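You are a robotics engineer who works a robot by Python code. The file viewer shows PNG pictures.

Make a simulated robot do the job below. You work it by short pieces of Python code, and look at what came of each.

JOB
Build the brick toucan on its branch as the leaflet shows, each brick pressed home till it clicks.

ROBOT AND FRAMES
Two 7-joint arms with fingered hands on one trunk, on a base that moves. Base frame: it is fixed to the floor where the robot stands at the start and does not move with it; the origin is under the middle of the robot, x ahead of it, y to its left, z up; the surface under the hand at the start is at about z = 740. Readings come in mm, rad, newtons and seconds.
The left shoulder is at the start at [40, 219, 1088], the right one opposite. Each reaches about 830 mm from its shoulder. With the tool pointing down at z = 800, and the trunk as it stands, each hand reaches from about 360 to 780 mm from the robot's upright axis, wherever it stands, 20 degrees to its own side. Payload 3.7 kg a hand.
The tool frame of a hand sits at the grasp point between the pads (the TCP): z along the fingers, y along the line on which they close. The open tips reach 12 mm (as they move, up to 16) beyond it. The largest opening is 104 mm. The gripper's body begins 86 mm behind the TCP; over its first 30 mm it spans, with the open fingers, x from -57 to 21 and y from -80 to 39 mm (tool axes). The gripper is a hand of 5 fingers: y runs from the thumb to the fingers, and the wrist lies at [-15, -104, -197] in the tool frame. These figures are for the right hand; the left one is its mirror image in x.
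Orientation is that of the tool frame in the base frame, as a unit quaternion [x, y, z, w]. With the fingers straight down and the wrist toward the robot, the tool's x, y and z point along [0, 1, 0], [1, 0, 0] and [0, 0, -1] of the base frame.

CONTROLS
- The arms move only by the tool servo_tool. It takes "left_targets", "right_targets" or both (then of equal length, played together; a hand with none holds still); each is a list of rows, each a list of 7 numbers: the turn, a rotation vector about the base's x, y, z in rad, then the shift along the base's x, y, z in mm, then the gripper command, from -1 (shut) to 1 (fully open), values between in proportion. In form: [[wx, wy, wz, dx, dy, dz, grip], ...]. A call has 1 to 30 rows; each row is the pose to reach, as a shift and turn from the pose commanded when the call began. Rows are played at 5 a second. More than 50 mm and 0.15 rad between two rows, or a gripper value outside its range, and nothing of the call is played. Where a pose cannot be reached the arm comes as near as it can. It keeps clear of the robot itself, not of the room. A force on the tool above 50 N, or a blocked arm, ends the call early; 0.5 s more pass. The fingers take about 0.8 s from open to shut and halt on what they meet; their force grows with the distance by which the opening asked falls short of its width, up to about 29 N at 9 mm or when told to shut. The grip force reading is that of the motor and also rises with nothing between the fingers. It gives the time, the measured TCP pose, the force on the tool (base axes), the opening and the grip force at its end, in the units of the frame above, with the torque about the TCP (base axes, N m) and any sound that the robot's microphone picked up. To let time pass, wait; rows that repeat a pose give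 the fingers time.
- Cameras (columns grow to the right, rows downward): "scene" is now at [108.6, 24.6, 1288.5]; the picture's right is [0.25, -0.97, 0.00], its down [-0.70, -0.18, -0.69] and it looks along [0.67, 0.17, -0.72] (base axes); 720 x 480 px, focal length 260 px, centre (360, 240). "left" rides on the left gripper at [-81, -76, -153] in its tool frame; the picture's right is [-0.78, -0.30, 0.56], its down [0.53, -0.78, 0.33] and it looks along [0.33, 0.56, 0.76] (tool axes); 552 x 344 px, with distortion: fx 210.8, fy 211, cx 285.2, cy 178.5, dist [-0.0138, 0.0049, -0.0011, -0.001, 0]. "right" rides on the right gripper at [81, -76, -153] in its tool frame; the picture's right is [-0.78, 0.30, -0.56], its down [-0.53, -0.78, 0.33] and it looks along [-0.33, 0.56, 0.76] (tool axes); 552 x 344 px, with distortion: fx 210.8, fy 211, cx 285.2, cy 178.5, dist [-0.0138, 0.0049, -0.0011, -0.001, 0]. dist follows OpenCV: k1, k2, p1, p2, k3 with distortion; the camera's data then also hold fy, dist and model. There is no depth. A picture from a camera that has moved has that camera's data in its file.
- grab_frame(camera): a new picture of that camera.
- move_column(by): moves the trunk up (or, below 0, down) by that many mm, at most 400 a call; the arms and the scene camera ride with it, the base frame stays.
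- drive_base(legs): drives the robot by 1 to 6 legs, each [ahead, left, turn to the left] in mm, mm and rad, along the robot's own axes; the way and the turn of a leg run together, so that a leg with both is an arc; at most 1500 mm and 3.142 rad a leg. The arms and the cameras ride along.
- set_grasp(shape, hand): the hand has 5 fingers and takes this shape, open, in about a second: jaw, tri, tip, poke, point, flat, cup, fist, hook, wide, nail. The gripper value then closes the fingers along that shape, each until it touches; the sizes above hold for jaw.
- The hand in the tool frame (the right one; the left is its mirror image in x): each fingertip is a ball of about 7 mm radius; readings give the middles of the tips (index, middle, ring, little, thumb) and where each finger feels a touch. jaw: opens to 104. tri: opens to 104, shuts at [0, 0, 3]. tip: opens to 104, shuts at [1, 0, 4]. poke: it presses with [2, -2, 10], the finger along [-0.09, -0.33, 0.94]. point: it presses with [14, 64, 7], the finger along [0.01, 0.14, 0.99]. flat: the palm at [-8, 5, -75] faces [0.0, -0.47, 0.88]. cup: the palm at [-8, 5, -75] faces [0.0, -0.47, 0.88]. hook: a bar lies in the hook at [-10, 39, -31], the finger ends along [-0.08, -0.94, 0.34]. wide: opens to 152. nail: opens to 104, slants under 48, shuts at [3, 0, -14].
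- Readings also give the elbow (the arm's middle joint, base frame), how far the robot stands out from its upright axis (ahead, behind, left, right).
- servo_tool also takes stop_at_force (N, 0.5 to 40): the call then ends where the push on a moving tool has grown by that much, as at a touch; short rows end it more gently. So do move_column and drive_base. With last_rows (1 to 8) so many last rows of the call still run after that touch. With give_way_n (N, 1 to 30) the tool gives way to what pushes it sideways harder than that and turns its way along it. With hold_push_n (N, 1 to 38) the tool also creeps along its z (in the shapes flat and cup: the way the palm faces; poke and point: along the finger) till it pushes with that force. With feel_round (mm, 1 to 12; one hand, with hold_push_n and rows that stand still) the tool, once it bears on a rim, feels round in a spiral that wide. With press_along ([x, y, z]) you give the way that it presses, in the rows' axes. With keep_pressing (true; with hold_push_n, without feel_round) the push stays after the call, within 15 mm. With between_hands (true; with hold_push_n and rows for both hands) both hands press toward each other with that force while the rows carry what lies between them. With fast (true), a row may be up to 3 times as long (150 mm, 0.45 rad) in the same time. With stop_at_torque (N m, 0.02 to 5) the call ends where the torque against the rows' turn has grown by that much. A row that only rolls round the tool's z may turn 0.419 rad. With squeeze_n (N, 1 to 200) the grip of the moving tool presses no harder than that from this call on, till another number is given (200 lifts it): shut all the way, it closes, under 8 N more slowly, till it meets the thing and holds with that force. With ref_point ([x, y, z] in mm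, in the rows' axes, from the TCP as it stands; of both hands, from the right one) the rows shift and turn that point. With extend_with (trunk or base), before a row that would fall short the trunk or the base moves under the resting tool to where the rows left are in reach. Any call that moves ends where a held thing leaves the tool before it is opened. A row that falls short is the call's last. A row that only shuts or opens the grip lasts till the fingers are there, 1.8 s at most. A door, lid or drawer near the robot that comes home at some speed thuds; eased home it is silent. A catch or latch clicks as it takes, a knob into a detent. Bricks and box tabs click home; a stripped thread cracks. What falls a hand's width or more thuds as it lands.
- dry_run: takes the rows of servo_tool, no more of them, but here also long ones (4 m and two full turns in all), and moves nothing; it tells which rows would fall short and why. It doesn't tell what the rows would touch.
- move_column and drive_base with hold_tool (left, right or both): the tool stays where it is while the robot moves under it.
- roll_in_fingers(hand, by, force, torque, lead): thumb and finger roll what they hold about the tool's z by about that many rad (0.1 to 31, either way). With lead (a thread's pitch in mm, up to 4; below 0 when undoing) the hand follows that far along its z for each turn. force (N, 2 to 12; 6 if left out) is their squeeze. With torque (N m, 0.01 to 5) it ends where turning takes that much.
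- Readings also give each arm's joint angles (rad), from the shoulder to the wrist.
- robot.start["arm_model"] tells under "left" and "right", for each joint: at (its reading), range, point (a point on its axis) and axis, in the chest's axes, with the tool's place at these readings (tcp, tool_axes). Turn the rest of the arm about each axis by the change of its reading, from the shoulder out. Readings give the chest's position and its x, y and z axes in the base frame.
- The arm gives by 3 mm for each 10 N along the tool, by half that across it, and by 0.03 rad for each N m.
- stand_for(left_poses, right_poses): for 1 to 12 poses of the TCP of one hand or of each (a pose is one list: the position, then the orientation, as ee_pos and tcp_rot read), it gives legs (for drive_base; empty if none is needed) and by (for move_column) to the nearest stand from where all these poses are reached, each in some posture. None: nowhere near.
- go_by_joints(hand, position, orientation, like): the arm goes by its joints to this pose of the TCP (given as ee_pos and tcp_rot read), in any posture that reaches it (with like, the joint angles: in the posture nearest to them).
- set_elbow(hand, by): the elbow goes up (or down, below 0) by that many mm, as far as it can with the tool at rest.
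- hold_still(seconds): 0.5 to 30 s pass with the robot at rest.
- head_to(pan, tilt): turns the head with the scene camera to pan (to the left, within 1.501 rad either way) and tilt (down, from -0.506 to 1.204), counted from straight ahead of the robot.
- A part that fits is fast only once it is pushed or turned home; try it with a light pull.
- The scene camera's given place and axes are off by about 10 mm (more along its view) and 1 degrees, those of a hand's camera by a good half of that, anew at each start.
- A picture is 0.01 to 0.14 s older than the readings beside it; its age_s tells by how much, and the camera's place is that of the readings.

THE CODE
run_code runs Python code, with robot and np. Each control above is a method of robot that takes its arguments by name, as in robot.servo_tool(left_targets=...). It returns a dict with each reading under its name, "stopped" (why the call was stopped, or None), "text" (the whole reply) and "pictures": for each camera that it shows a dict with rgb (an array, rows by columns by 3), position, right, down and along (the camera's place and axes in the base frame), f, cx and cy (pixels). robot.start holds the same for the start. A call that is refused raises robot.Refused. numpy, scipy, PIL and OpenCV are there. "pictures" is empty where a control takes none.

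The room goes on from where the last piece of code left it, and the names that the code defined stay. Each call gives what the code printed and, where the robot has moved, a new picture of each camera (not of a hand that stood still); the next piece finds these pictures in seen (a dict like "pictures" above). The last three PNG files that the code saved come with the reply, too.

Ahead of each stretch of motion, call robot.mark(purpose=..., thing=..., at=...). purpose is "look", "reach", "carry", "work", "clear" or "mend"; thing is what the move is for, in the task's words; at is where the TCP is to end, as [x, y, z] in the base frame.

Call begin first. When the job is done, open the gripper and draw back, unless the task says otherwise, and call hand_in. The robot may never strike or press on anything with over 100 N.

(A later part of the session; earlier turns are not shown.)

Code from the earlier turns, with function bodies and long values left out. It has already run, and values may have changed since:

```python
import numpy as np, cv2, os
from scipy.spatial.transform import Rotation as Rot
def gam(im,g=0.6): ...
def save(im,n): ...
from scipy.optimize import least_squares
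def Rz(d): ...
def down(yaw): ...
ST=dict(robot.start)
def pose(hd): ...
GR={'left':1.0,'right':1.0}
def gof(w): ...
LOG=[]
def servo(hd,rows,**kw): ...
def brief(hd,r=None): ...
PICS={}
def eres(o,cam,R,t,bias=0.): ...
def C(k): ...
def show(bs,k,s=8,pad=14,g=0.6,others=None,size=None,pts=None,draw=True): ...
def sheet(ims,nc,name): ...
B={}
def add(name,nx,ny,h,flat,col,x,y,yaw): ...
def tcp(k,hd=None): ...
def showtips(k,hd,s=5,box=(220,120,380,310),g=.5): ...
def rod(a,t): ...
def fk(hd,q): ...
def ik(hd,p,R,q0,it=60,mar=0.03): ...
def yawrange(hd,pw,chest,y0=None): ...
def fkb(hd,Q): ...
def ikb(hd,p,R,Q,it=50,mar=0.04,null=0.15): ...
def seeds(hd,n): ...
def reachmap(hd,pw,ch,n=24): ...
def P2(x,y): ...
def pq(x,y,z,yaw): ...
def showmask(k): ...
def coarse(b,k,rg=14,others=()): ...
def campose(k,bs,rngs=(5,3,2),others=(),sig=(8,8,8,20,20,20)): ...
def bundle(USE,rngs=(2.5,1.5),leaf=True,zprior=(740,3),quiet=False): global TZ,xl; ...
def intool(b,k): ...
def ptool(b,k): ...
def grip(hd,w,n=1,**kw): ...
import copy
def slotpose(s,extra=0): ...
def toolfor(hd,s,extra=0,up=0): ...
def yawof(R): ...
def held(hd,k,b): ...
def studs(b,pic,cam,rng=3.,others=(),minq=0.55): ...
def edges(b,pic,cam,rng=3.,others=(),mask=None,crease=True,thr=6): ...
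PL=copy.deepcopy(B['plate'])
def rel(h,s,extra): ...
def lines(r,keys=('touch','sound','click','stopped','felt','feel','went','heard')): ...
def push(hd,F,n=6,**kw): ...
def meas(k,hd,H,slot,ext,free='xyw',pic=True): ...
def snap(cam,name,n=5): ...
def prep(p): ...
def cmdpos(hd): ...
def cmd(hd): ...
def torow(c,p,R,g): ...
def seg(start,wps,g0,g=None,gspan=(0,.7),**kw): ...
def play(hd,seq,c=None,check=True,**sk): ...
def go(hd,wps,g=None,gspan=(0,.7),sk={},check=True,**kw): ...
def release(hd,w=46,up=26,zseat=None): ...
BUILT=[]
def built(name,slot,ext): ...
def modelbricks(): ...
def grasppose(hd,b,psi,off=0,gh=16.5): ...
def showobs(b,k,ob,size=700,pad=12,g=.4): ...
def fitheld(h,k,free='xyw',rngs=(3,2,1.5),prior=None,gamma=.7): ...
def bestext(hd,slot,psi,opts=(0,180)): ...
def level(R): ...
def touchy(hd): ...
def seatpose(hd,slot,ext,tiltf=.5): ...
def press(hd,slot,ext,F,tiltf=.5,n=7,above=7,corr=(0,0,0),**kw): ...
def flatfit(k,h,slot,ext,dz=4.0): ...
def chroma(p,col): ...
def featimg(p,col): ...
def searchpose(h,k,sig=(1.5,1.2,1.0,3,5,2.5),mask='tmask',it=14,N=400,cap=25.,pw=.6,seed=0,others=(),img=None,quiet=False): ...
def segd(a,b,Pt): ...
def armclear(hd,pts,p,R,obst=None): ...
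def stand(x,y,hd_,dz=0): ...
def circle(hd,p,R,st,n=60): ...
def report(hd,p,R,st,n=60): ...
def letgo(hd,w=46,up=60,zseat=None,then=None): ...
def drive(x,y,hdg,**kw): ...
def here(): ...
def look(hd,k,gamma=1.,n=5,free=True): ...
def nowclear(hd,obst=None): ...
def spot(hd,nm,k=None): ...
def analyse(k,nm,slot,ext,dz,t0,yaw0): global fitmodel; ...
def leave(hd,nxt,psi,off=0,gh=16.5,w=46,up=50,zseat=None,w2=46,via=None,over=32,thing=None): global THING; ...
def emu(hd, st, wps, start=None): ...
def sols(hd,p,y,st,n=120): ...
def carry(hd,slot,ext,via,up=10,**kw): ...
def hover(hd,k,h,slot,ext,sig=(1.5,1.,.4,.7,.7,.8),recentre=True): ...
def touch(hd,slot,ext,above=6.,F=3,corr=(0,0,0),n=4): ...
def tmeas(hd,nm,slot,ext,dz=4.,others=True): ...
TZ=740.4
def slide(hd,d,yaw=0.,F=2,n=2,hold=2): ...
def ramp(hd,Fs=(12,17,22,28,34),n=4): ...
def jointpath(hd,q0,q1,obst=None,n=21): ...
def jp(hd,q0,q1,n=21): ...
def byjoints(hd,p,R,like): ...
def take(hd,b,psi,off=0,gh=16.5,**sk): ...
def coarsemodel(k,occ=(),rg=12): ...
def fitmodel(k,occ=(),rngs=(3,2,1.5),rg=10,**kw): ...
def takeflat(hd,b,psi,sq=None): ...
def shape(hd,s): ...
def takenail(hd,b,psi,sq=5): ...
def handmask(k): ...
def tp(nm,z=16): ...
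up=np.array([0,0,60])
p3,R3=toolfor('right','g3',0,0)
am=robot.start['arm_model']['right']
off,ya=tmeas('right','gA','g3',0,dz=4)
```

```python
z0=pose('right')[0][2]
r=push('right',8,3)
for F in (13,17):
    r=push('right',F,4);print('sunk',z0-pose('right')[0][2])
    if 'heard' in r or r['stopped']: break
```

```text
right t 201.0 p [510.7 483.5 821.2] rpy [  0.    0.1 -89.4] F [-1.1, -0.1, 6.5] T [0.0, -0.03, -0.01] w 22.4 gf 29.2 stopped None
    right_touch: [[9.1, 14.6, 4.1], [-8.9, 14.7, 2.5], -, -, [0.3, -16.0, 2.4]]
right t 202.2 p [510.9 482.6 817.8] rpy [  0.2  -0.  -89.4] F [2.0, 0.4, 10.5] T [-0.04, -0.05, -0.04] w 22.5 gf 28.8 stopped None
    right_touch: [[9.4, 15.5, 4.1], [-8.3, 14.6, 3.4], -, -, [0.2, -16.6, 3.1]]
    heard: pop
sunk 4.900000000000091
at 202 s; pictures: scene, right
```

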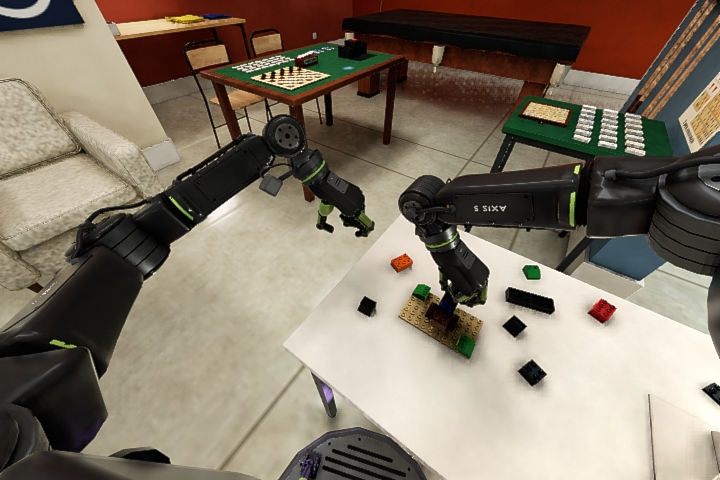

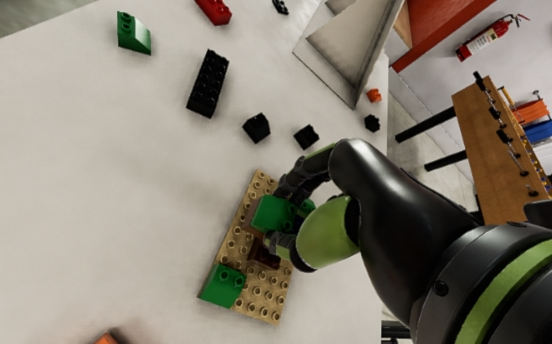

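```python
print(r['text'][:1500])
def big(cam,k,cx,cy,half,size=700,n=10,g=.6):
    p=snap(cam,k,n);im=p['rgb'];s=size/(2*half)
    return gam(cv2.warpAffine(im,np.array([[s,0,-(cx-half)*s],[0,s,-(cy-half)*s]],float),(size,size),flags=cv2.INTER_CUBIC),g)
save(np.hstack([big('left','popL',308,90,55),big('scene','popS',445,315,55)]),'a.png')
look('right','popR',free=False,n=10);save(show([PL]+modelbricks(),'popR',size=800,pad=6,draw=False),'b.png')
```

```text
clock: 202.2
left_ee_pos: [459.3, 727.2, 876.6]
left_tcp_rot: [0.98, 0.198, -0.001, 0.003]
left_force: [-0.2, -0.5, 0.0]
left_mean force: [-0.06, 0.06, -0.12]
left_ft_torque: [0.0, -0.02, -0.05]
left_width: 43.8
left_finger_force: 0.0
left_shape: nail
left_fingertips: [[-1.1, 29.0, -14.0], [9.9, -3.9, -47.4], [25.2, -7.0, -55.0], [36.3, -8.6, -62.3], [-0.8, -30.3, -14.3]]
left_joint angles: [1.112, 0.712, -0.908, 1.566, 1.691, -1.459, -0.813]
left_elbow: [157.6, 892.8, 986.6]
right_ee_pos: [510.9, 482.6, 817.8]
right_tcp_rot: [1.0, 0.005, 0.002, 0.0]
right_force: [2.0, 0.4, 10.5]
right_mean force: [0.09, -0.62, 8.95]
right_ft_torque: [-0.04, -0.05, -0.04]
right_width: 22.5
right_finger_force: 28.8
right_shape: tri
right_fingertips: [[9.3, 19.2, 3.4], [-8.9, 18.6, 3.4], [-25.6, -3.4, -64.4], [-37.2, -6.5, -71.0], [-0.2, -21.5, 2.7]]
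right_touch: [[9.4, 15.5, 4.1], [-8.3, 14.6, 3.4], -, -, [0.2, -16.6, 3.1]]
right_joint angles: [1.777, 0.099, -2.108, 1.421, -1.272, 1.751, -0.012]
right_elbow: [475.7, 325.6, 1143.2]
right joints allow a turn about the tool's z of: [3.142, -2.793]
trunk travel left (down, up): [-325.0, 146.0]
robot x, y, heading: [57.5, 409.4, 0.374]
stands out: [553.0, 387.0, 495.0, 304.0]
chest position: [59.7, 411.0, 1088.0]
chest axes: [[0.9303, 0.3667, -0.0016], [-0.3667, 0.9303, -0.0014], [0.001, 0.0018, 1.0]]
head pan, tilt: [0.25, 0.806]
heard: pop
at 202 s; pictures: a.png, b.png
```

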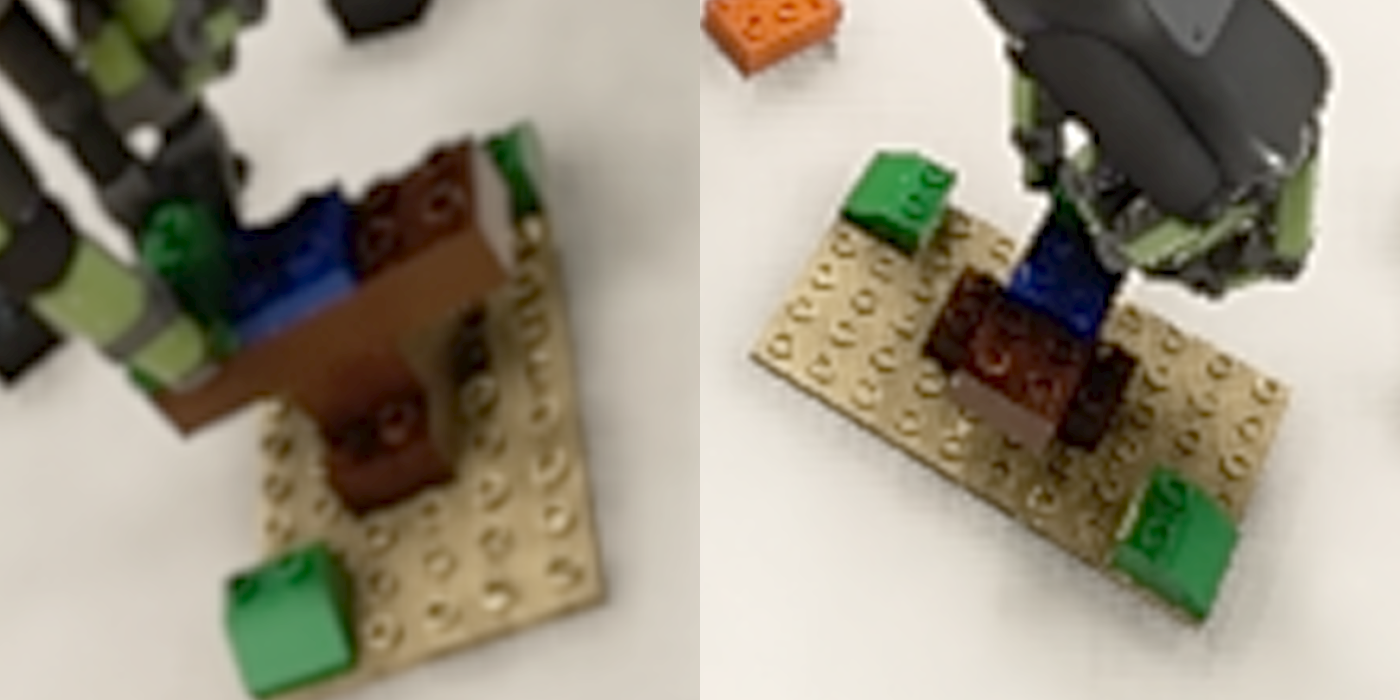

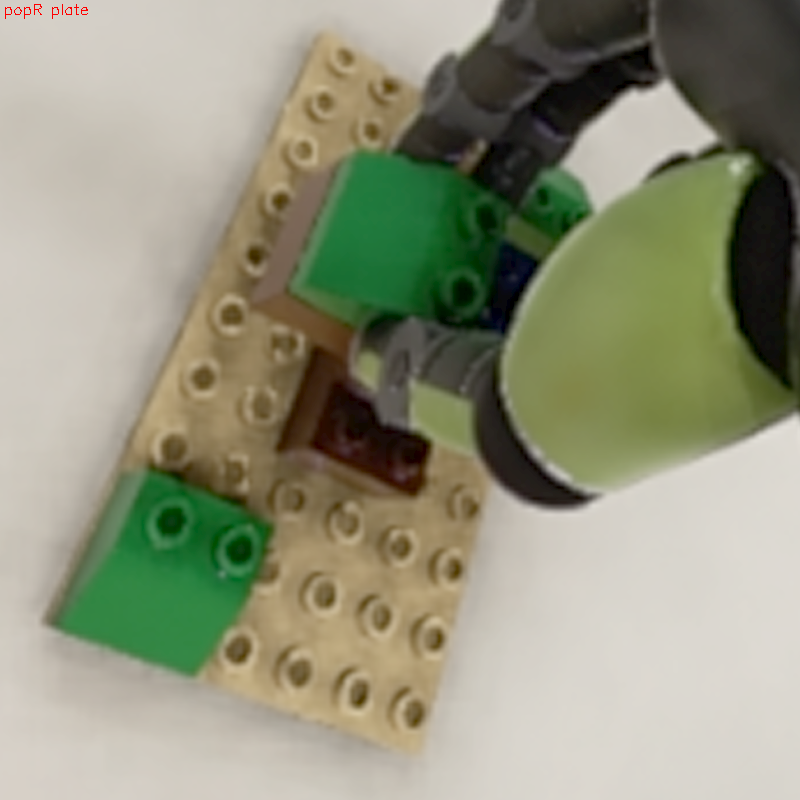

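```python
PLk=copy.deepcopy(PL);BUILT_all=list(BUILT);print(BUILT)
outs=[];PLS={}
for k in ('popL','popS','popR'):
    if k=='popL': handmask(k)
    PL.R,PL.t=PLk.R.copy(),PLk.t.copy()
    full=modelbricks();BUILT[:]=BUILT_all[:3]
    g=copy.deepcopy(B['gA']);g.R,g.t=slotpose('g3',0)
    fitmodel(k,full[3:]+[g],rg=8);BUILT[:]=BUILT_all
    PLS[k]=(PL.R.copy(),PL.t.copy())
    g.R,g.t=slotpose('g3',0)
    outs.append(show(modelbricks()[:1]+modelbricks()[3:]+[g],k,size=700,pad=8))
save(np.hstack(outs[:2]),'a.png');save(outs[2],'b.png')
```

```text
[('br24', 'br24', 180), ('gB', 'g2', 0), ('gD', 'g1', 0), ('br22', 'br22', 90), ('br26', 'br26', 0), ('bluep', 'bluep', 90)]
coarse (np.float64(0.0), np.float64(-4.0)) model [484.7 481.7 740.8] [-0.38, -0.11, -88.75] n 608 med 0.1 sd [0.35 0.73 0.71 0.25 0.37 0.17 0.08]
coarse (np.float64(-3.0), np.float64(-2.0)) model [480.4 484.2 741.5] [1.75, 0.22, -88.8] n 736 med 0.16 sd [0.59 0.09 0.94 0.27 0.36 0.15 0.06]
coarse (np.float64(-1.0), np.float64(-2.0)) model [483.2 484.  739.9] [0.1, 0.4, -88.84] n 585 med 0.06 sd [0.19 0.11 0.35 0.2  0.2  0.1  0.09]
at 202 s; pictures: a.png, b.png
```

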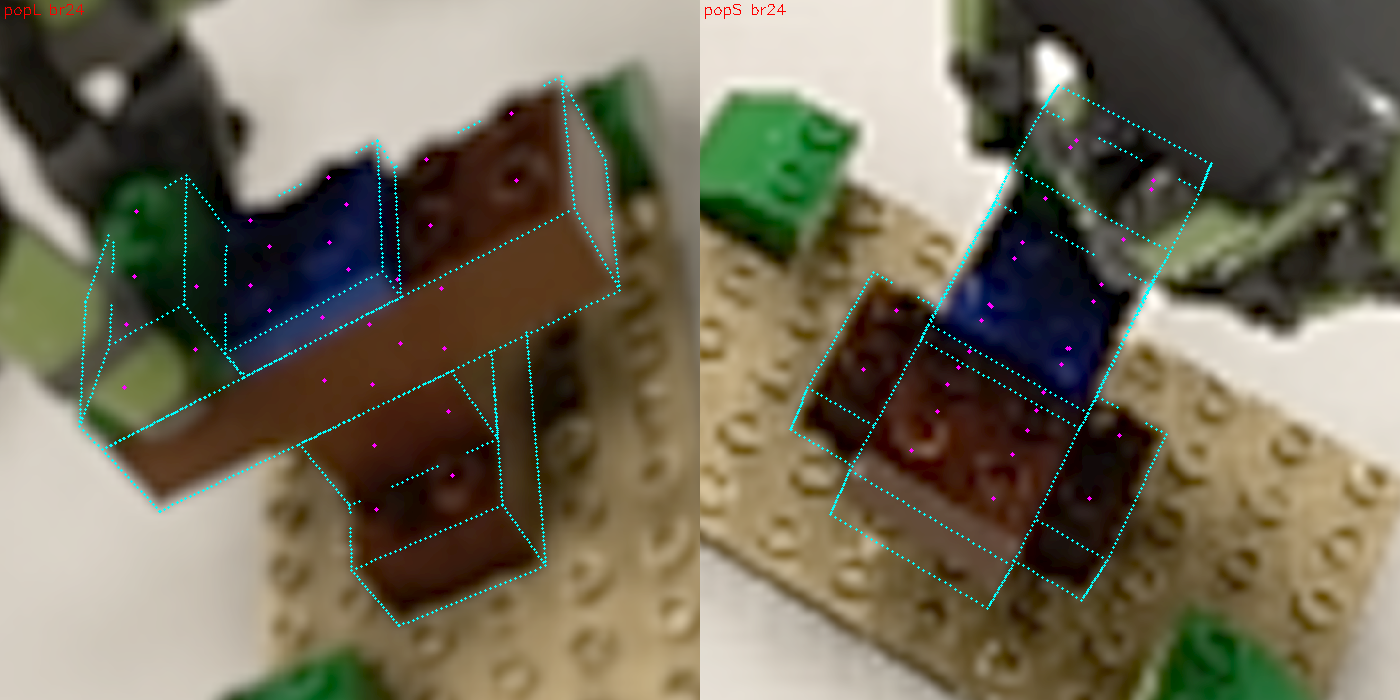

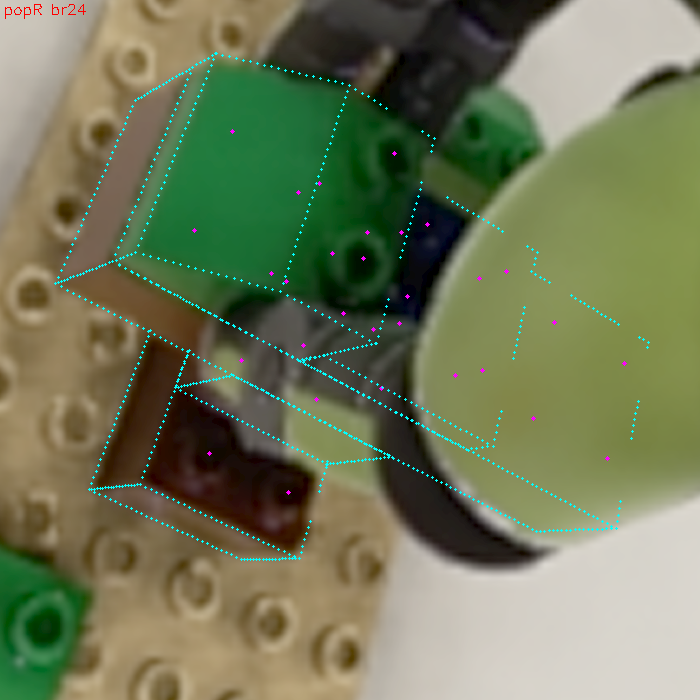

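```python
PL.R,PL.t=PLS['popR'][0].copy(),PLS['popR'][1].copy()
def lean(hd,d,F,n=4):
    rows=[[0,0,0,float(d[0])*min(1,(i+1)/2),float(d[1])*min(1,(i+1)/2),0,GR[hd]] for i in range(n)]
    r=servo(hd,rows,hold_push_n=F);brief(hd);lines(r,('heard','mean force') );return r
robot.mark(purpose='work',thing='green slope',at=pose('right')[0].tolist())
print(cmd('right')[0])
r=lean('right',[-1.2,0],10,4);print(ST['right_mean force'],cmd('right')[0])
```

```text
[509.93902314 482.7667335  813.83333333]
right t 203.3 p [510.5 482.5 817.7] rpy [  0.1   0.1 -89.5] F [1.8, -0.7, 11.2] T [-0.08, -0.02, -0.04] w 22.5 gf 29.6 stopped None
    left_mean force: [-0.4, -0.03, -0.12]
    right_mean force: [2.31, 0.59, 9.84]
[2.31, 0.59, 9.84] [508.93902314 482.7667335  813.83333333]
at 203 s; pictures: scene
```

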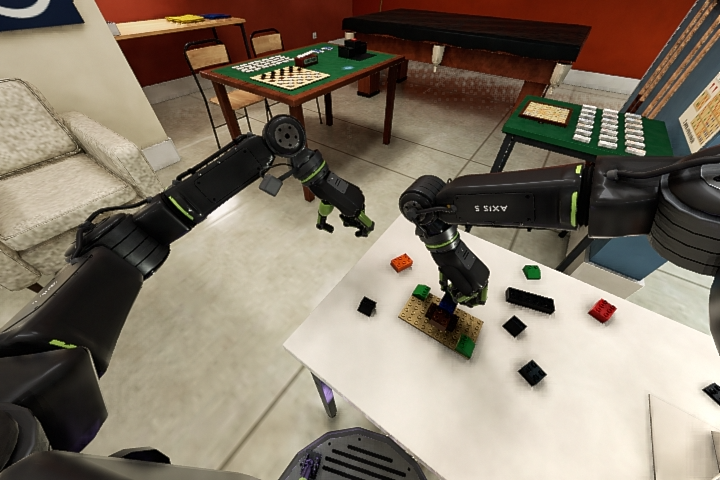

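```python
r=lean('right',[-1.6,0],13,5);print(cmd('right')[0])
def sidecheck(k,cam='left',slots=(('gA','g3',0),),nbase=3,size=700):
    global PL
    keep=(PL.R.copy(),PL.t.copy());snap(cam,k,8)
    if cam!='scene': handmask(k)
    allb=list(BUILT);full=modelbricks();ex=[]
    for nm,s,e in slots:
        g=copy.deepcopy(B[nm]);g.R,g.t=slotpose(s,e);ex.append(g)
    BUILT[:]=allb[:nbase]
    try: fitmodel(k,full[nbase:]+ex,rg=8)
    finally: BUILT[:]=allb
    for g,(nm,s,e) in zip(ex,slots): g.R,g.t=slotpose(s,e)
    mb=modelbricks();o=show(mb[:1]+mb[3:]+ex,k,size=size,pad=8);PL.R,PL.t=keep;return o
save(np.hstack([sidecheck('sL1'),sidecheck('sR1','right')]),'a.png')
```

```text
right t 204.5 p [510.5 483.4 818.6] rpy [  0.3   0.2 -89.7] F [3.8, -1.1, 12.5] T [-0.06, -0.04, 0.01] w 22.5 gf 29.2 stopped None
    left_mean force: [-0.08, -0.17, 0.09]
    right_mean force: [3.93, -0.22, 12.94]
[507.60568981 482.7667335  811.83333333]
coarse (np.float64(0.0), np.float64(-2.0)) model [483.3 482.6 741.7] [-0.45, 0.04, -88.57] n 624 med 0.09 sd [0.37 0.8  0.78 0.26 0.41 0.19 0.08]
coarse (np.float64(1.0), np.float64(1.0)) model [484.  485.5 740.9] [0.23, 0.69, -88.67] n 584 med 0.06 sd [0.2  0.1  0.34 0.21 0.21 0.1  0.1 ]
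at 205 s; pictures: scene, a.png
```

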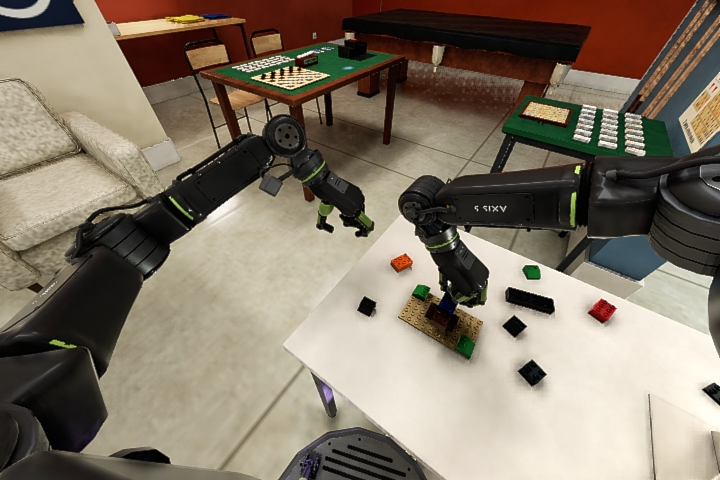

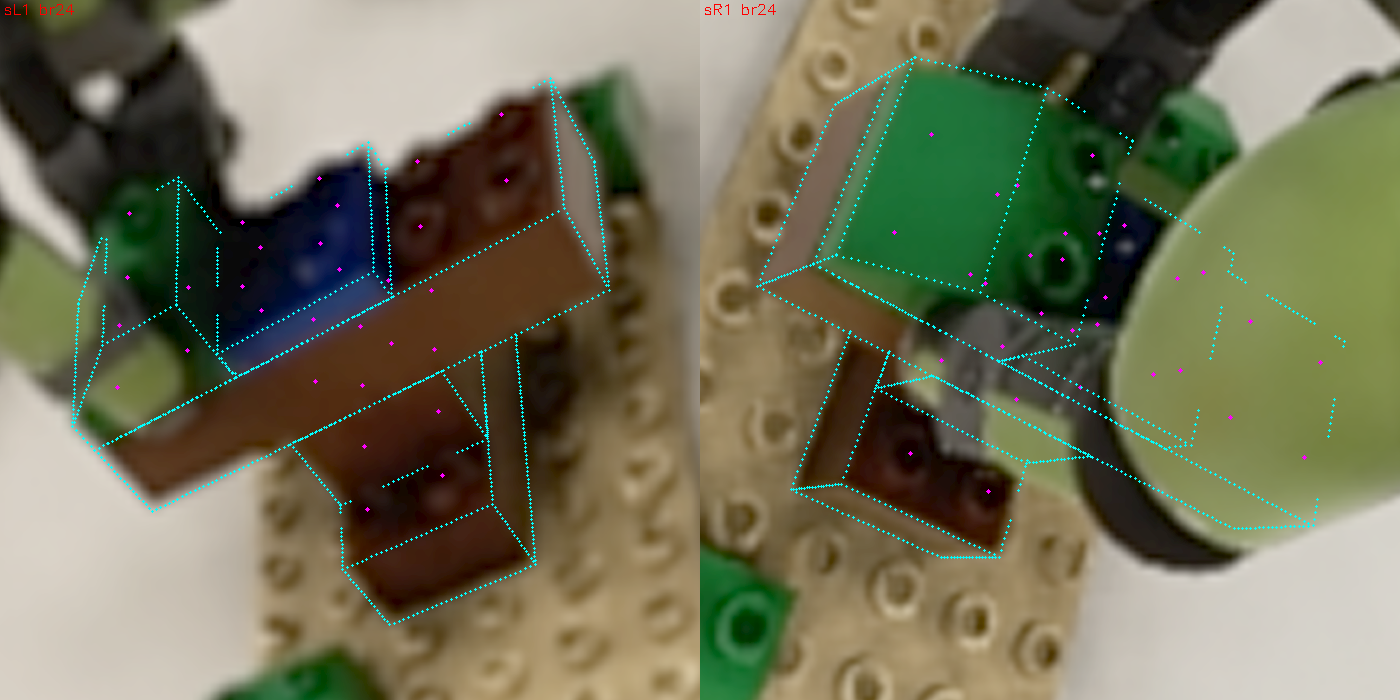

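```python
r=lean('right',[-1.7,0],17,5);print(cmd('right')[0])
save(np.hstack([sidecheck('sL2'),sidecheck('sR2','right')]),'a.png')
```

```text
right t 205.7 p [509.  482.5 816.7] rpy [  0.3   0.2 -89.5] F [5.7, -0.1, 16.8] T [-0.01, -0.01, -0.02] w 22.6 gf 28.9 stopped None
    left_mean force: [-0.29, -0.05, -0.21]
    right_mean force: [5.28, -0.07, 16.78]
[505.93902314 482.7667335  809.83333333]
coarse (np.float64(-1.0), np.float64(-2.0)) model [482.6 482.  741.2] [-0.35, 0.05, -88.57] n 633 med 0.09 sd [0.36 0.76 0.73 0.24 0.36 0.17 0.07]
coarse (np.float64(-1.0), np.float64(1.0)) model [482.5 485.  740.1] [0.22, 0.58, -88.72] n 579 med 0.06 sd [0.18 0.1  0.31 0.19 0.19 0.09 0.08]
at 206 s; pictures: scene, a.png
```

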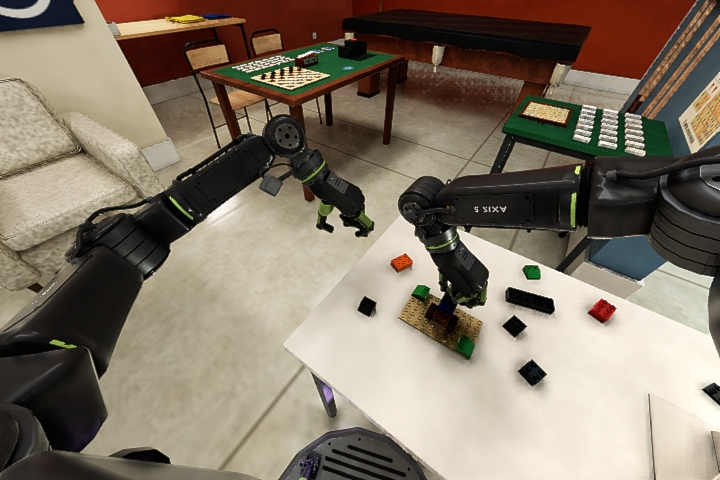

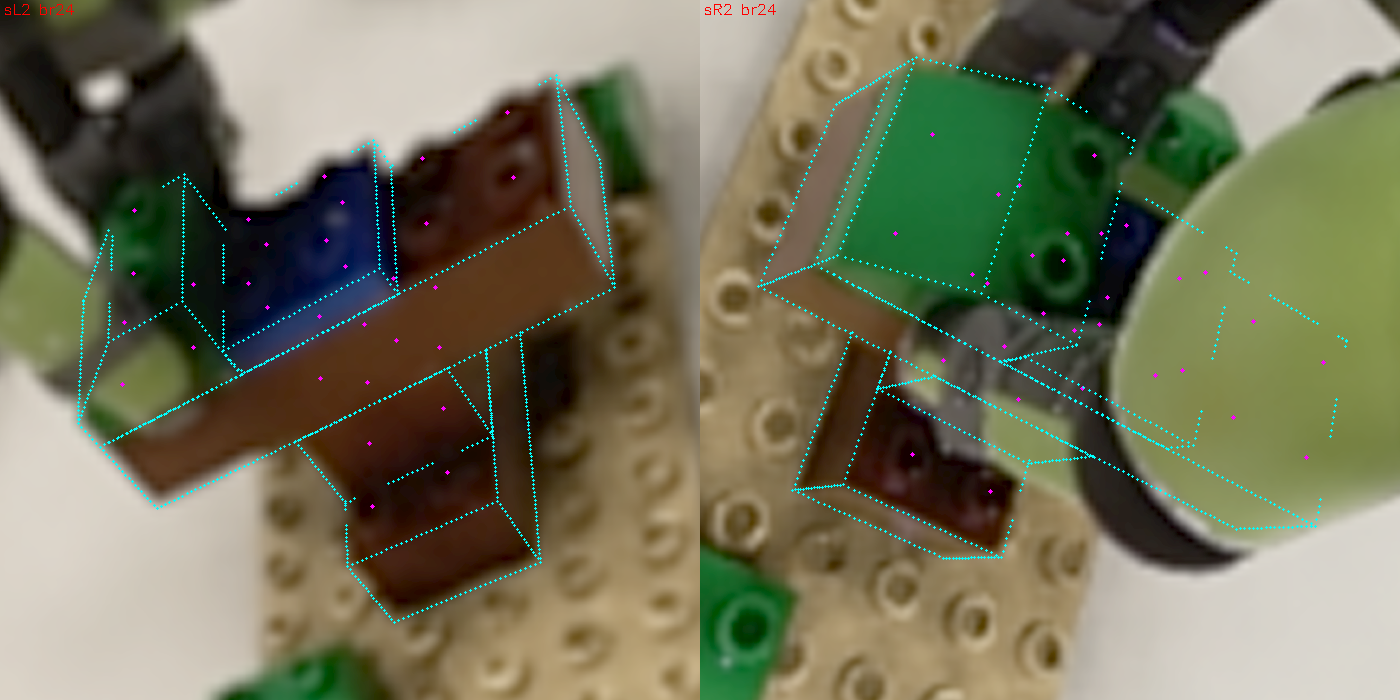

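```python
def fitgroup(k,bs,free='xyzuvw',rngs=(2,1.5,1.2),others=(),sig=(2,2,2,3,3,3),cen=None,ks=None):
    ks=ks or [k];idx=['xyzuvw'.index(c) for c in free];R0_=[b.R.copy() for b in bs];t0_=[b.t.copy() for b in bs];cen=bs[0].t.copy() if cen is None else cen;x=np.zeros(len(idx)+1)
    def ps(x):
        v=np.zeros(6);v[idx]=x[:-1];D=Rot.from_rotvec(np.radians(v[3:])).as_matrix();return [(D@R,cen+D@(t-cen)+v[:3]) for R,t in zip(R0_,t0_)]
    for rg in rngs:
        ob=[(i,C(kk),edges(b,PICS[kk],C(kk),rg,list(bs)+list(others))) for kk in ks for i,b in enumerate(bs)];ob=[o for o in ob if o[2] is not None and len(o[2]['X'])]
        def f(x):
            P_=ps(x);return np.r_[np.concatenate([eres(o,cm,*P_[i],x[-1]) for i,cm,o in ob])/.5,x/np.r_[np.array(sig)[idx],.25]]
        r=least_squares(f,x,loss='cauchy');x=r.x
        for b,(R,t) in zip(bs,ps(x)): b.R,b.t=R,t
    print(k,[b.name for b in bs],dict(zip(free,x[:-1].round(2).tolist())),'sd',np.sqrt(np.diag(np.linalg.pinv(r.jac.T@r.jac)))[:-1].round(2),'n',len(r.fun));return x
def ecc(k1,k2,box):
    x0,y0,x1,y1=box;a=PICS[k1]['rgbf'].mean(2).astype(np.float32);b=PICS[k2]['rgbf'].mean(2).astype(np.float32)
    W=np.eye(2,3,dtype=np.float32);cc,W=cv2.findTransformECC(np.sqrt(a[y0:y1,x0:x1]),np.sqrt(b[y0:y1,x0:x1]),W,cv2.MOTION_TRANSLATION,(3,100,1e-6),None,1);return W[:,2].round(2)
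for k in('sL1','sL2'):
    print(k,'orange',ecc('popL',k,(270,165,300,200)),'ksB',ecc('popL',k,(345,140,395,190)),'plate',ecc('popL',k,(284,115,350,148)),'near end',ecc('popL',k,(315,52,338,84)),'far end',ecc('popL',k,(272,92,292,108)),'blue',ecc('popL',k,(288,60,312,88)))
keep=(PL.R.copy(),PL.t.copy())
for k in('popL','sL2','t9_gA','popR','sR2'):
    allb=list(BUILT);PL.R,PL.t=keep[0].copy(),keep[1].copy();full=modelbricks();g=copy.deepcopy(B['gA']);g.R,g.t=slotpose('g3',0);BUILT[:]=allb[:3]
    fitmodel(k,full[3:]+[g],rg=8);BUILT[:]=allb;mb=modelbricks();g.R,g.t=slotpose('g3',0)
    fitgroup(k,mb[4:6],'v',others=[PL,g]+mb[:4],cen=mb[4].t+[16,0,0],sig=(2,2,2,3,5,3))
    if k[-1]!='L' and k!='sL2': fitgroup(k,[g],'zv',others=[PL]+mb,rngs=(3,2,1.5))
PL.R,PL.t=keep
```

```text
sL1 orange [ 0.03 -0.01] ksB [ 0.06 -0.11] plate [ 0.49 -0.31] near end [ 0.59 -0.39] far end [ 0.46 -0.43] blue [ 0.37 -0.43]
sL2 orange [-0.05 -0.1 ] ksB [ 0.01 -0.14] plate [ 1.01 -0.56] near end [ 1.18 -0.92] far end [ 1.19 -0.53] blue [ 0.92 -0.89]
coarse (np.float64(1.0), np.float64(-2.0)) model [484.7 481.7 740.8] [-0.39, -0.11, -88.76] n 611 med 0.1 sd [0.35 0.74 0.71 0.25 0.38 0.17 0.08]
popL ['br26', 'bluep'] {'v': 0.07} sd [0.22] n 226
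coarse (np.float64(-1.0), np.float64(-2.0)) model [482.6 482.  741.2] [-0.35, 0.05, -88.57] n 633 med 0.09 sd [0.36 0.76 0.73 0.24 0.36 0.17 0.07]
sL2 ['br26', 'bluep'] {'v': 0.3} sd [0.25] n 237
coarse (np.float64(1.0), np.float64(2.0)) model [484.3 485.9 740.4] [0.17, 0.68, -88.94] n 593 med 0.06 sd [0.19 0.1  0.34 0.2  0.2  0.1  0.09]
t9_gA ['br26', 'bluep'] {'v': -0.36} sd [0.51] n 78
t9_gA ['gA'] {'z': 1.03, 'v': 3.76} sd [0.7 1.9] n 76
coarse (np.float64(0.0), np.float64(0.0)) model [483.2 483.9 739.9] [0.11, 0.37, -88.82] n 585 med 0.06 sd [0.2  0.11 0.36 0.2  0.21 0.1  0.09]
popR ['br26', 'bluep'] {'v': -0.86} sd [0.82] n 74
popR ['gA'] {'z': -0.88, 'v': -1.21} sd [0.39 0.83] n 80
coarse (np.float64(-1.0), np.float64(1.0)) model [482.5 485.  740.1] [0.22, 0.58, -88.72] n 579 med 0.06 sd [0.18 0.1  0.31 0.19 0.19 0.09 0.08]
sR2 ['br26', 'bluep'] {'v': -0.26} sd [0.86] n 75
sR2 ['gA'] {'z': -1.69, 'v': -1.19} sd [0.44 0.84] n 78
at 206 s; pictures: none, as the robot has not moved
```

```python
r=lean('right',[-1.3,0],22,5);print(cmd('right')[0])
save(np.hstack([sidecheck('sL3'),sidecheck('sR3','right')]),'a.png')
for k in('sL3',):
    print(k,'orange',ecc('popL',k,(270,165,300,200)),'ksB',ecc('popL',k,(345,140,395,190)),'plate',ecc('popL',k,(284,115,350,148)),'near end',ecc('popL',k,(315,52,338,84)),'far end',ecc('popL',k,(272,92,292,108)),'blue',ecc('popL',k,(288,60,312,88)))
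```

```text
right t 206.9 p [507.2 483.  817.5] rpy [  0.5   0.2 -89.5] F [7.1, 0.2, 21.3] T [-0.08, -0.01, 0.08] w 22.5 gf 28.9 stopped None
    left_mean force: [-0.22, -0.14, 0.15]
    right_mean force: [6.28, -0.51, 21.03]
    heard: click
[504.60568981 482.7667335  806.83333333]
coarse (np.float64(-2.0), np.float64(-2.0)) model [481.6 482.2 741.4] [-0.34, -0.04, -88.53] n 632 med 0.07 sd [0.36 0.76 0.73 0.25 0.37 0.18 0.07]
coarse (np.float64(-2.0), np.float64(2.0)) model [480.4 485.6 738.9] [0.23, 0.66, -88.69] n 584 med 0.06 sd [0.21 0.11 0.38 0.2  0.2  0.11 0.09]
sL3 orange [-0.06 -0.1 ] ksB [-0.06 -0.15] plate [ 1.46 -0.72] near end [ 1.66 -1.08] far end [ 1.44 -0.66] blue [ 1.29 -1.02]
at 207 s; pictures: scene, a.png
```

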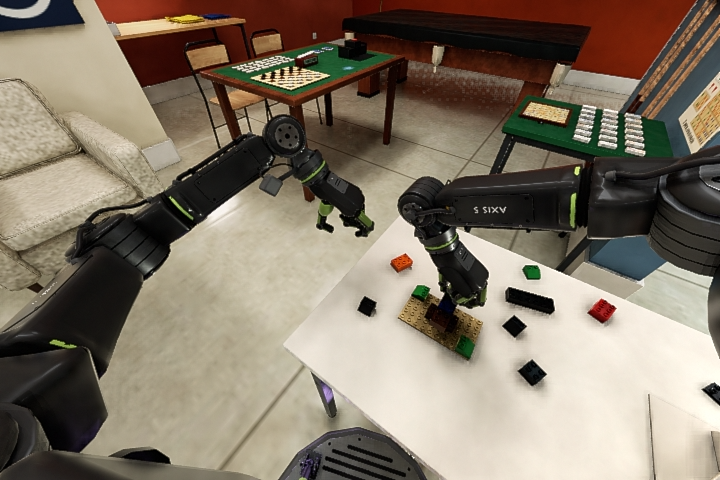

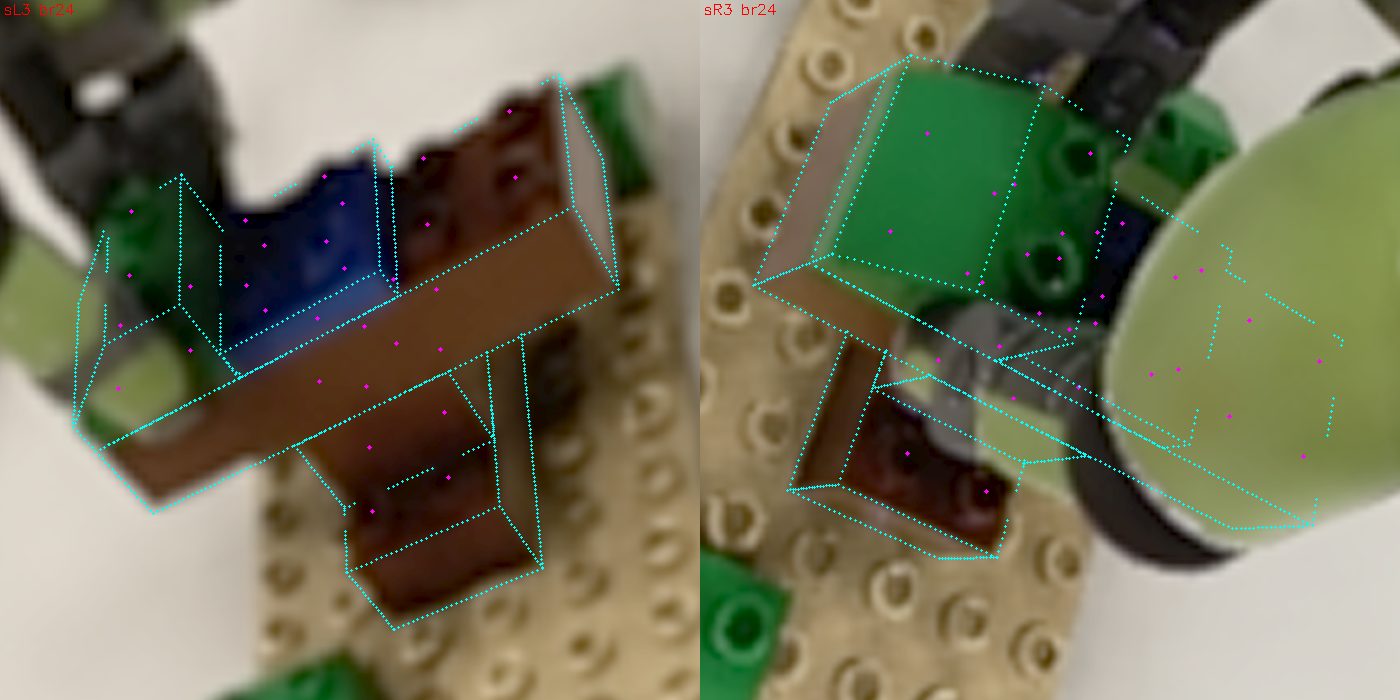

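```python
for L in LOG:
    for hd in('left','right'):
        f=L[hd+'_force']
        if f[2]>1.4 or (L.get('heard') and f[2]>1): print(L['clock'],hd,L[hd+'_ee_pos'],'F',f,'mean',L.get(hd+'_mean force'),'T',L[hd+'_ft_torque'],L.get('heard',''),L['stopped'] or '')
```

```text
21.8 left [486.6, 489.8, 765.9] F [-1.0, -0.4, 13.1] mean [-1.78, 0.48, 11.43] T [0.0, 0.06, 0.0]  
38.3 left [487.1, 487.6, 766.6] F [0.2, 1.5, 3.8] mean [-0.46, -0.01, 4.34] T [0.01, 0.0, -0.04]  
39.9 left [488.1, 488.1, 762.8] F [-2.8, 1.5, 26.4] mean [-2.23, 1.79, 18.91] T [-0.05, 0.29, 0.04] click 
57.2 left [453.5, 427.5, 767.2] F [-1.6, 0.4, 15.8] mean [-1.49, 0.76, 11.79] T [-0.03, 0.13, 0.0]  
58.6 left [455.3, 427.6, 767.5] F [-1.9, 2.2, 22.2] mean [-3.37, 1.87, 20.96] T [-0.02, 0.13, 0.02]  
62.3 left [453.2, 429.3, 761.7] F [-3.5, 0.5, 22.5] mean [-2.98, 0.87, 13.39] T [-0.02, 0.13, -0.03] click 
82.2 left [520.5, 548.4, 766.8] F [-0.6, 1.4, 16.3] mean [-1.14, 1.44, 12.96] T [-0.02, 0.0, 0.01]  
83.7 left [520.5, 549.8, 764.4] F [-1.3, 2.6, 25.4] mean [-1.19, 2.73, 24.39] T [-0.01, 0.06, 0.07]  
85.9 left [519.6, 546.8, 766.7] F [-0.7, 0.7, 4.5] mean [0.17, 0.16, 0.64] T [0.02, -0.03, 0.03]  
87.2 left [519.6, 548.4, 765.7] F [-0.8, 1.6, 13.3] mean [-0.54, 1.14, 11.04] T [0.02, -0.04, -0.03]  
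88.4 left [519.7, 548.3, 765.3] F [-0.5, 1.9, 18.1] mean [-0.63, 1.41, 18.59] T [-0.01, -0.03, -0.02]  
89.6 left [519.4, 548.7, 764.1] F [-1.6, 2.7, 25.7] mean [-1.21, 2.03, 24.99] T [-0.01, 0.02, 0.02]  
103.2 left [521.1, 542.0, 760.5] F [-1.5, 0.4, 6.6] mean [0.0, 0.59, 8.86] T [-0.02, -0.09, -0.02] click stopped in row 5 (left hand): it sank and bears again, or is held from two sides; the commanded pose is now the measured one
119.2 left [481.4, 482.1, 788.3] F [-0.7, 0.2, 2.8] mean [0.07, 0.01, 2.45] T [-0.01, 0.0, -0.01]  
121.8 left [480.5, 483.8, 785.2] F [-1.5, 0.5, 10.2] mean [0.6, 0.52, 8.03] T [0.02, -0.05, 0.07]  
122.8 left [481.0, 483.8, 782.4] F [0.7, 1.9, 14.7] mean [-0.15, 1.24, 12.26] T [-0.05, 0.03, 0.12] click 
147.3 left [479.5, 483.9, 804.1] F [-0.5, 0.7, 1.6] mean [0.34, -0.03, 0.93] T [0.0, -0.03, 0.03]  
148.5 left [479.3, 482.6, 799.9] F [0.9, 2.7, 17.0] mean [0.23, 1.77, 11.29] T [0.09, 0.06, 0.04]  
149.7 left [478.7, 483.7, 799.3] F [0.3, 1.7, 22.8] mean [0.69, 2.85, 21.47] T [0.05, 0.02, 0.01] click 
159.0 left [593.4, 509.3, 752.9] F [-0.4, -0.2, 3.6] mean [-0.25, 0.18, 4.11] T [0.06, 0.02, 0.01]  
166.5 left [596.9, 510.5, 733.4] F [-0.9, -1.0, 1.9] mean [-0.09, -0.05, 0.6] T [-0.05, -0.04, -0.03]  
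168.0 left [596.1, 510.5, 731.8] F [-0.2, 0.2, 2.0] mean [0.55, -0.86, 2.57] T [-0.02, -0.03, -0.03]  
173.6 left [486.9, 480.9, 803.2] F [0.6, -0.5, 2.3] mean [-0.02, 0.11, 0.54] T [0.02, 0.0, -0.05]  
174.6 left [487.6, 479.4, 802.8] F [0.1, 0.0, 3.7] mean [-0.35, -0.14, 3.29] T [0.04, 0.0, 0.0]  
176.4 left [485.9, 482.2, 801.2] F [-0.1, 1.6, 6.4] mean [0.18, 0.86, 5.61] T [0.02, 0.04, 0.01]  
177.5 left [486.6, 481.4, 798.9] F [-1.4, 2.5, 12.2] mean [-0.21, 1.6, 10.42] T [0.06, -0.03, -0.03]  
178.5 left [486.8, 483.2, 797.0] F [0.1, 4.6, 16.7] mean [0.18, 3.58, 13.71] T [0.14, -0.02, 0.08] click 
200.1 right [510.8, 485.0, 822.7] F [-0.4, -0.1, 1.6] mean [0.0, -0.36, 0.32] T [0.01, -0.06, -0.01]  
201.0 right [510.7, 483.5, 821.2] F [-1.1, -0.1, 6.5] mean [0.02, 0.2, 5.05] T [0.0, -0.03, -0.01]  
202.2 right [510.9, 482.6, 817.8] F [2.0, 0.4, 10.5] mean [0.09, -0.62, 8.95] T [-0.04, -0.05, -0.04] pop 
203.3 right [510.5, 482.5, 817.7] F [1.8, -0.7, 11.2] mean [2.31, 0.59, 9.84] T [-0.08, -0.02, -0.04]  
204.5 right [510.5, 483.4, 818.6] F [3.8, -1.1, 12.5] mean [3.93, -0.22, 12.94] T [-0.06, -0.04, 0.01]  
205.7 right [509.0, 482.5, 816.7] F [5.7, -0.1, 16.8] mean [5.28, -0.07, 16.78] T [-0.01, -0.01, -0.02]  
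206.9 right [507.2, 483.0, 817.5] F [7.1, 0.2, 21.3] mean [6.28, -0.51, 21.03] T [-0.08, -0.01, 0.08] click
at 207 s; pictures: none, as the robot has not moved
```

```python
built('gA','g3',0)
def release(hd,w=46,up=26,zseat=None,xy=None):
    c=cmd(hd);m=pose(hd)[0];z=m[2]+0.3 if zseat is None else zseat;q=(c[0][:2]*.25+m[:2]*.75) if xy is None else np.array(xy,float)
    p=np.array([q[0],q[1],max(z,c[0][2])]);g=GR[hd]
    seq=[((c[0]+p)/2,c[1],g),(p,c[1],g),(p,c[1],gof(w)),(p,c[1],gof(w))]
    return c,seq,(p,c[1])
def baserel(p,psi=None):
    x0,y0,h0=ST['robot x, y, heading'];q=Rz(np.degrees(h0))@np.array(p,float)+[x0,y0,0];return (q,down(psi+np.degrees(h0))) if psi is not None else q
park=baserel([300,-300,940],-70);print(park[0])
r=letgo('right',46,60,zseat=818.3,then=[park])
nowclear('right')
save(sidecheck('sL4',slots=()),'a.png')
k='sL4';print(k,'plate',ecc('popL',k,(284,115,350,148)),'near end',ecc('popL',k,(315,52,338,84)))
```

```text
[446.36458028 239.74052281 940.        ]
NOT PLAYED right hand would fall short: row 16, 17 (row 16: joint 4 at its end (1 is at the shoulder); short by 13.0 mm and 0.035 rad; the last pose is in reach with the trunk moved by -50.0 mm; with extend_with the robot looks for a place from which the rows are in reach)
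elbow [475.7, 321.2, 1141.0] {'up': 194, 'fore': 202, 'wrist': 391, 'hand': 319, 'cam': 431} [ 1.775  0.101 -2.107  1.436 -1.274  1.744  0.007]
coarse (np.float64(-2.0), np.float64(-2.0)) model [481.7 482.1 741.3] [-0.37, -0.03, -88.55] n 632 med 0.07 sd [0.36 0.76 0.73 0.26 0.38 0.18 0.08]
sL4 plate [ 1.46 -0.72] near end [ 1.66 -1.08]
at 207 s; pictures: scene, a.png
```

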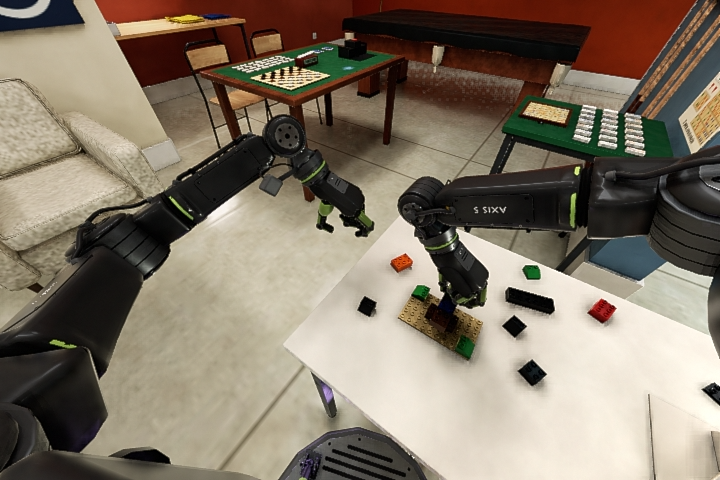

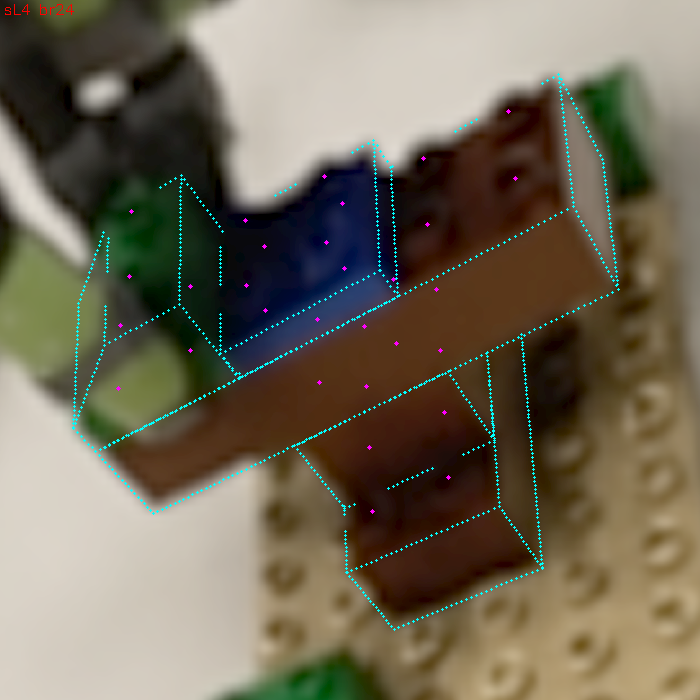

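```python
park=baserel([330,-380,915],-65);print(park[0])
r=letgo('right',46,60,zseat=818.3,then=[park])
nowclear('right')
save(np.hstack([sidecheck('sL4',slots=()),big('scene','sS4',445,315,55)]),'a.png')
k='sL4';print(k,'plate',ecc('popL',k,(284,115,350,148)),'near end',ecc('popL',k,(315,52,338,84)))
```

```text
[503.51813024 176.23090363 915.        ]
right t 212.4 p [502.9 177.  915.9] rpy [ -0.1   0.3 -43.1] F [0.3, -0.6, -0.1] T [-0.03, 0.03, 0.0] w 46.0 gf 0.0 stopped None
elbow [344.9, -49.8, 1123.6] {'up': 171, 'fore': 137, 'wrist': 107, 'hand': 22, 'cam': 162} [ 2.302  1.407 -2.224  2.466 -2.002  1.871 -1.07 ]
coarse (np.float64(-7.0), np.float64(-1.0)) model [478.1 482.3 740. ] [-0.38, 0.16, -88.27] n 661 med 0.09 sd [0.33 0.72 0.69 0.24 0.37 0.16 0.07]
sL4 plate [ 2.86 -0.46] near end [ 3.59 -1.66]
at 212 s; pictures: scene, right, a.png
```

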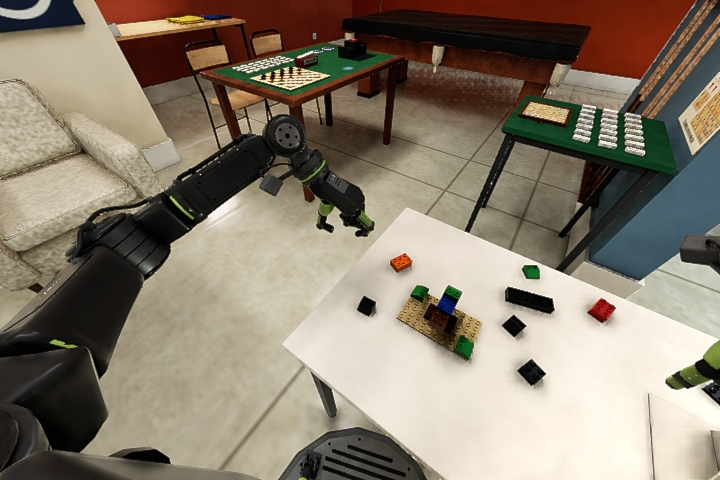

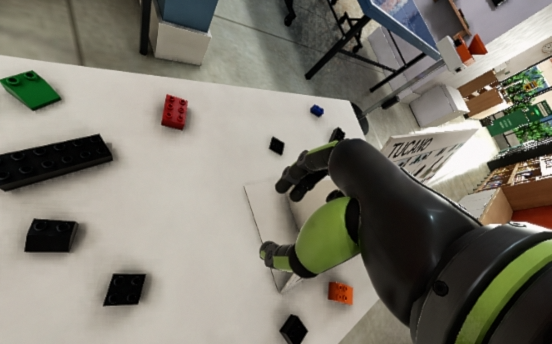

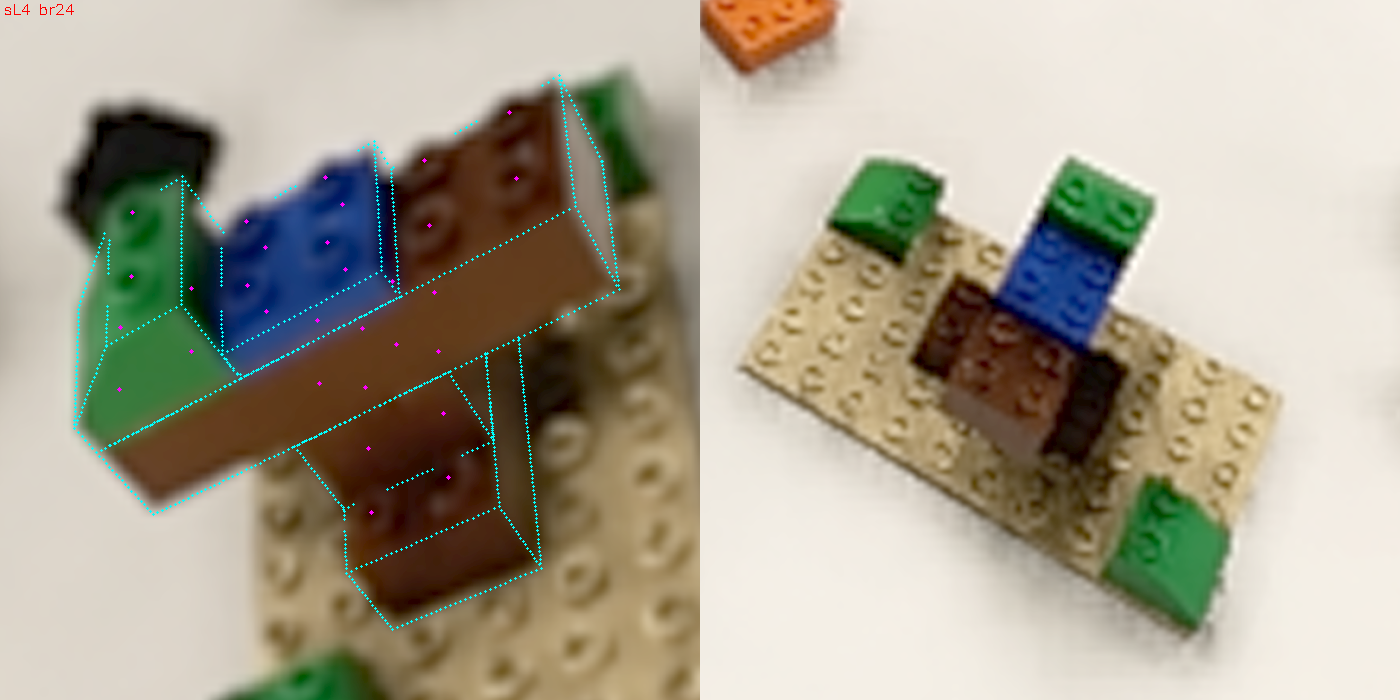

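```python
PL.set(479.5,484,TZ,-88.4)
THING='green slope';psi=B['gC'].yaw+90;gpC,RC=grasppose('left',B['gC'],psi,-2.8,15.5);print(gpC,psi)
for st in [(100,360,-5),(100,340,-5),(100,350,-10)]:
    print(st,emu('left',st,[(gpC+[0,0,90],psi),(gpC,psi)]),emu('left',st,[(tp('red')+up*2,-19),(tp('red'),-19)]))
    for p_,R_ in((gpC,RC),(tp('red'),down(-19))):
        Q,W=circle('left',p_,R_,stand(*st),30);o=np.argsort(W[:,3,2]);print('   ',Q[o[0]].round(2),W[o[0],3].round(0),Q[o[-1]].round(2),W[o[-1],3].round(0))
```

```text
[739.16579597 347.8699346  755.9       ] -54.81821801510762
(100, 360, -5) ok ok
    [ 0.89 -0.12 -0.1   0.91  0.42 -1.31 -0.72] [410. 511. 905.] [ 1.65  0.15 -2.4   0.91  2.69 -0.44 -0.71] [ 476.  579. 1098.]
Traceback (most recent call last):
  File "code124", line 6, in <module>
    Q,W=circle('left',p_,R_,stand(*st),30);o=np.argsort(W[:,3,2]);print('   ',Q[o[0]].round(2),W[o[0],3].round(0),Q[o[-1]].round(2),W[o[-1],3].round(0))
                                                                                ~^^^
IndexError: index 0 is out of bounds for axis 0 with size 0
at 212 s; pictures: scene
```

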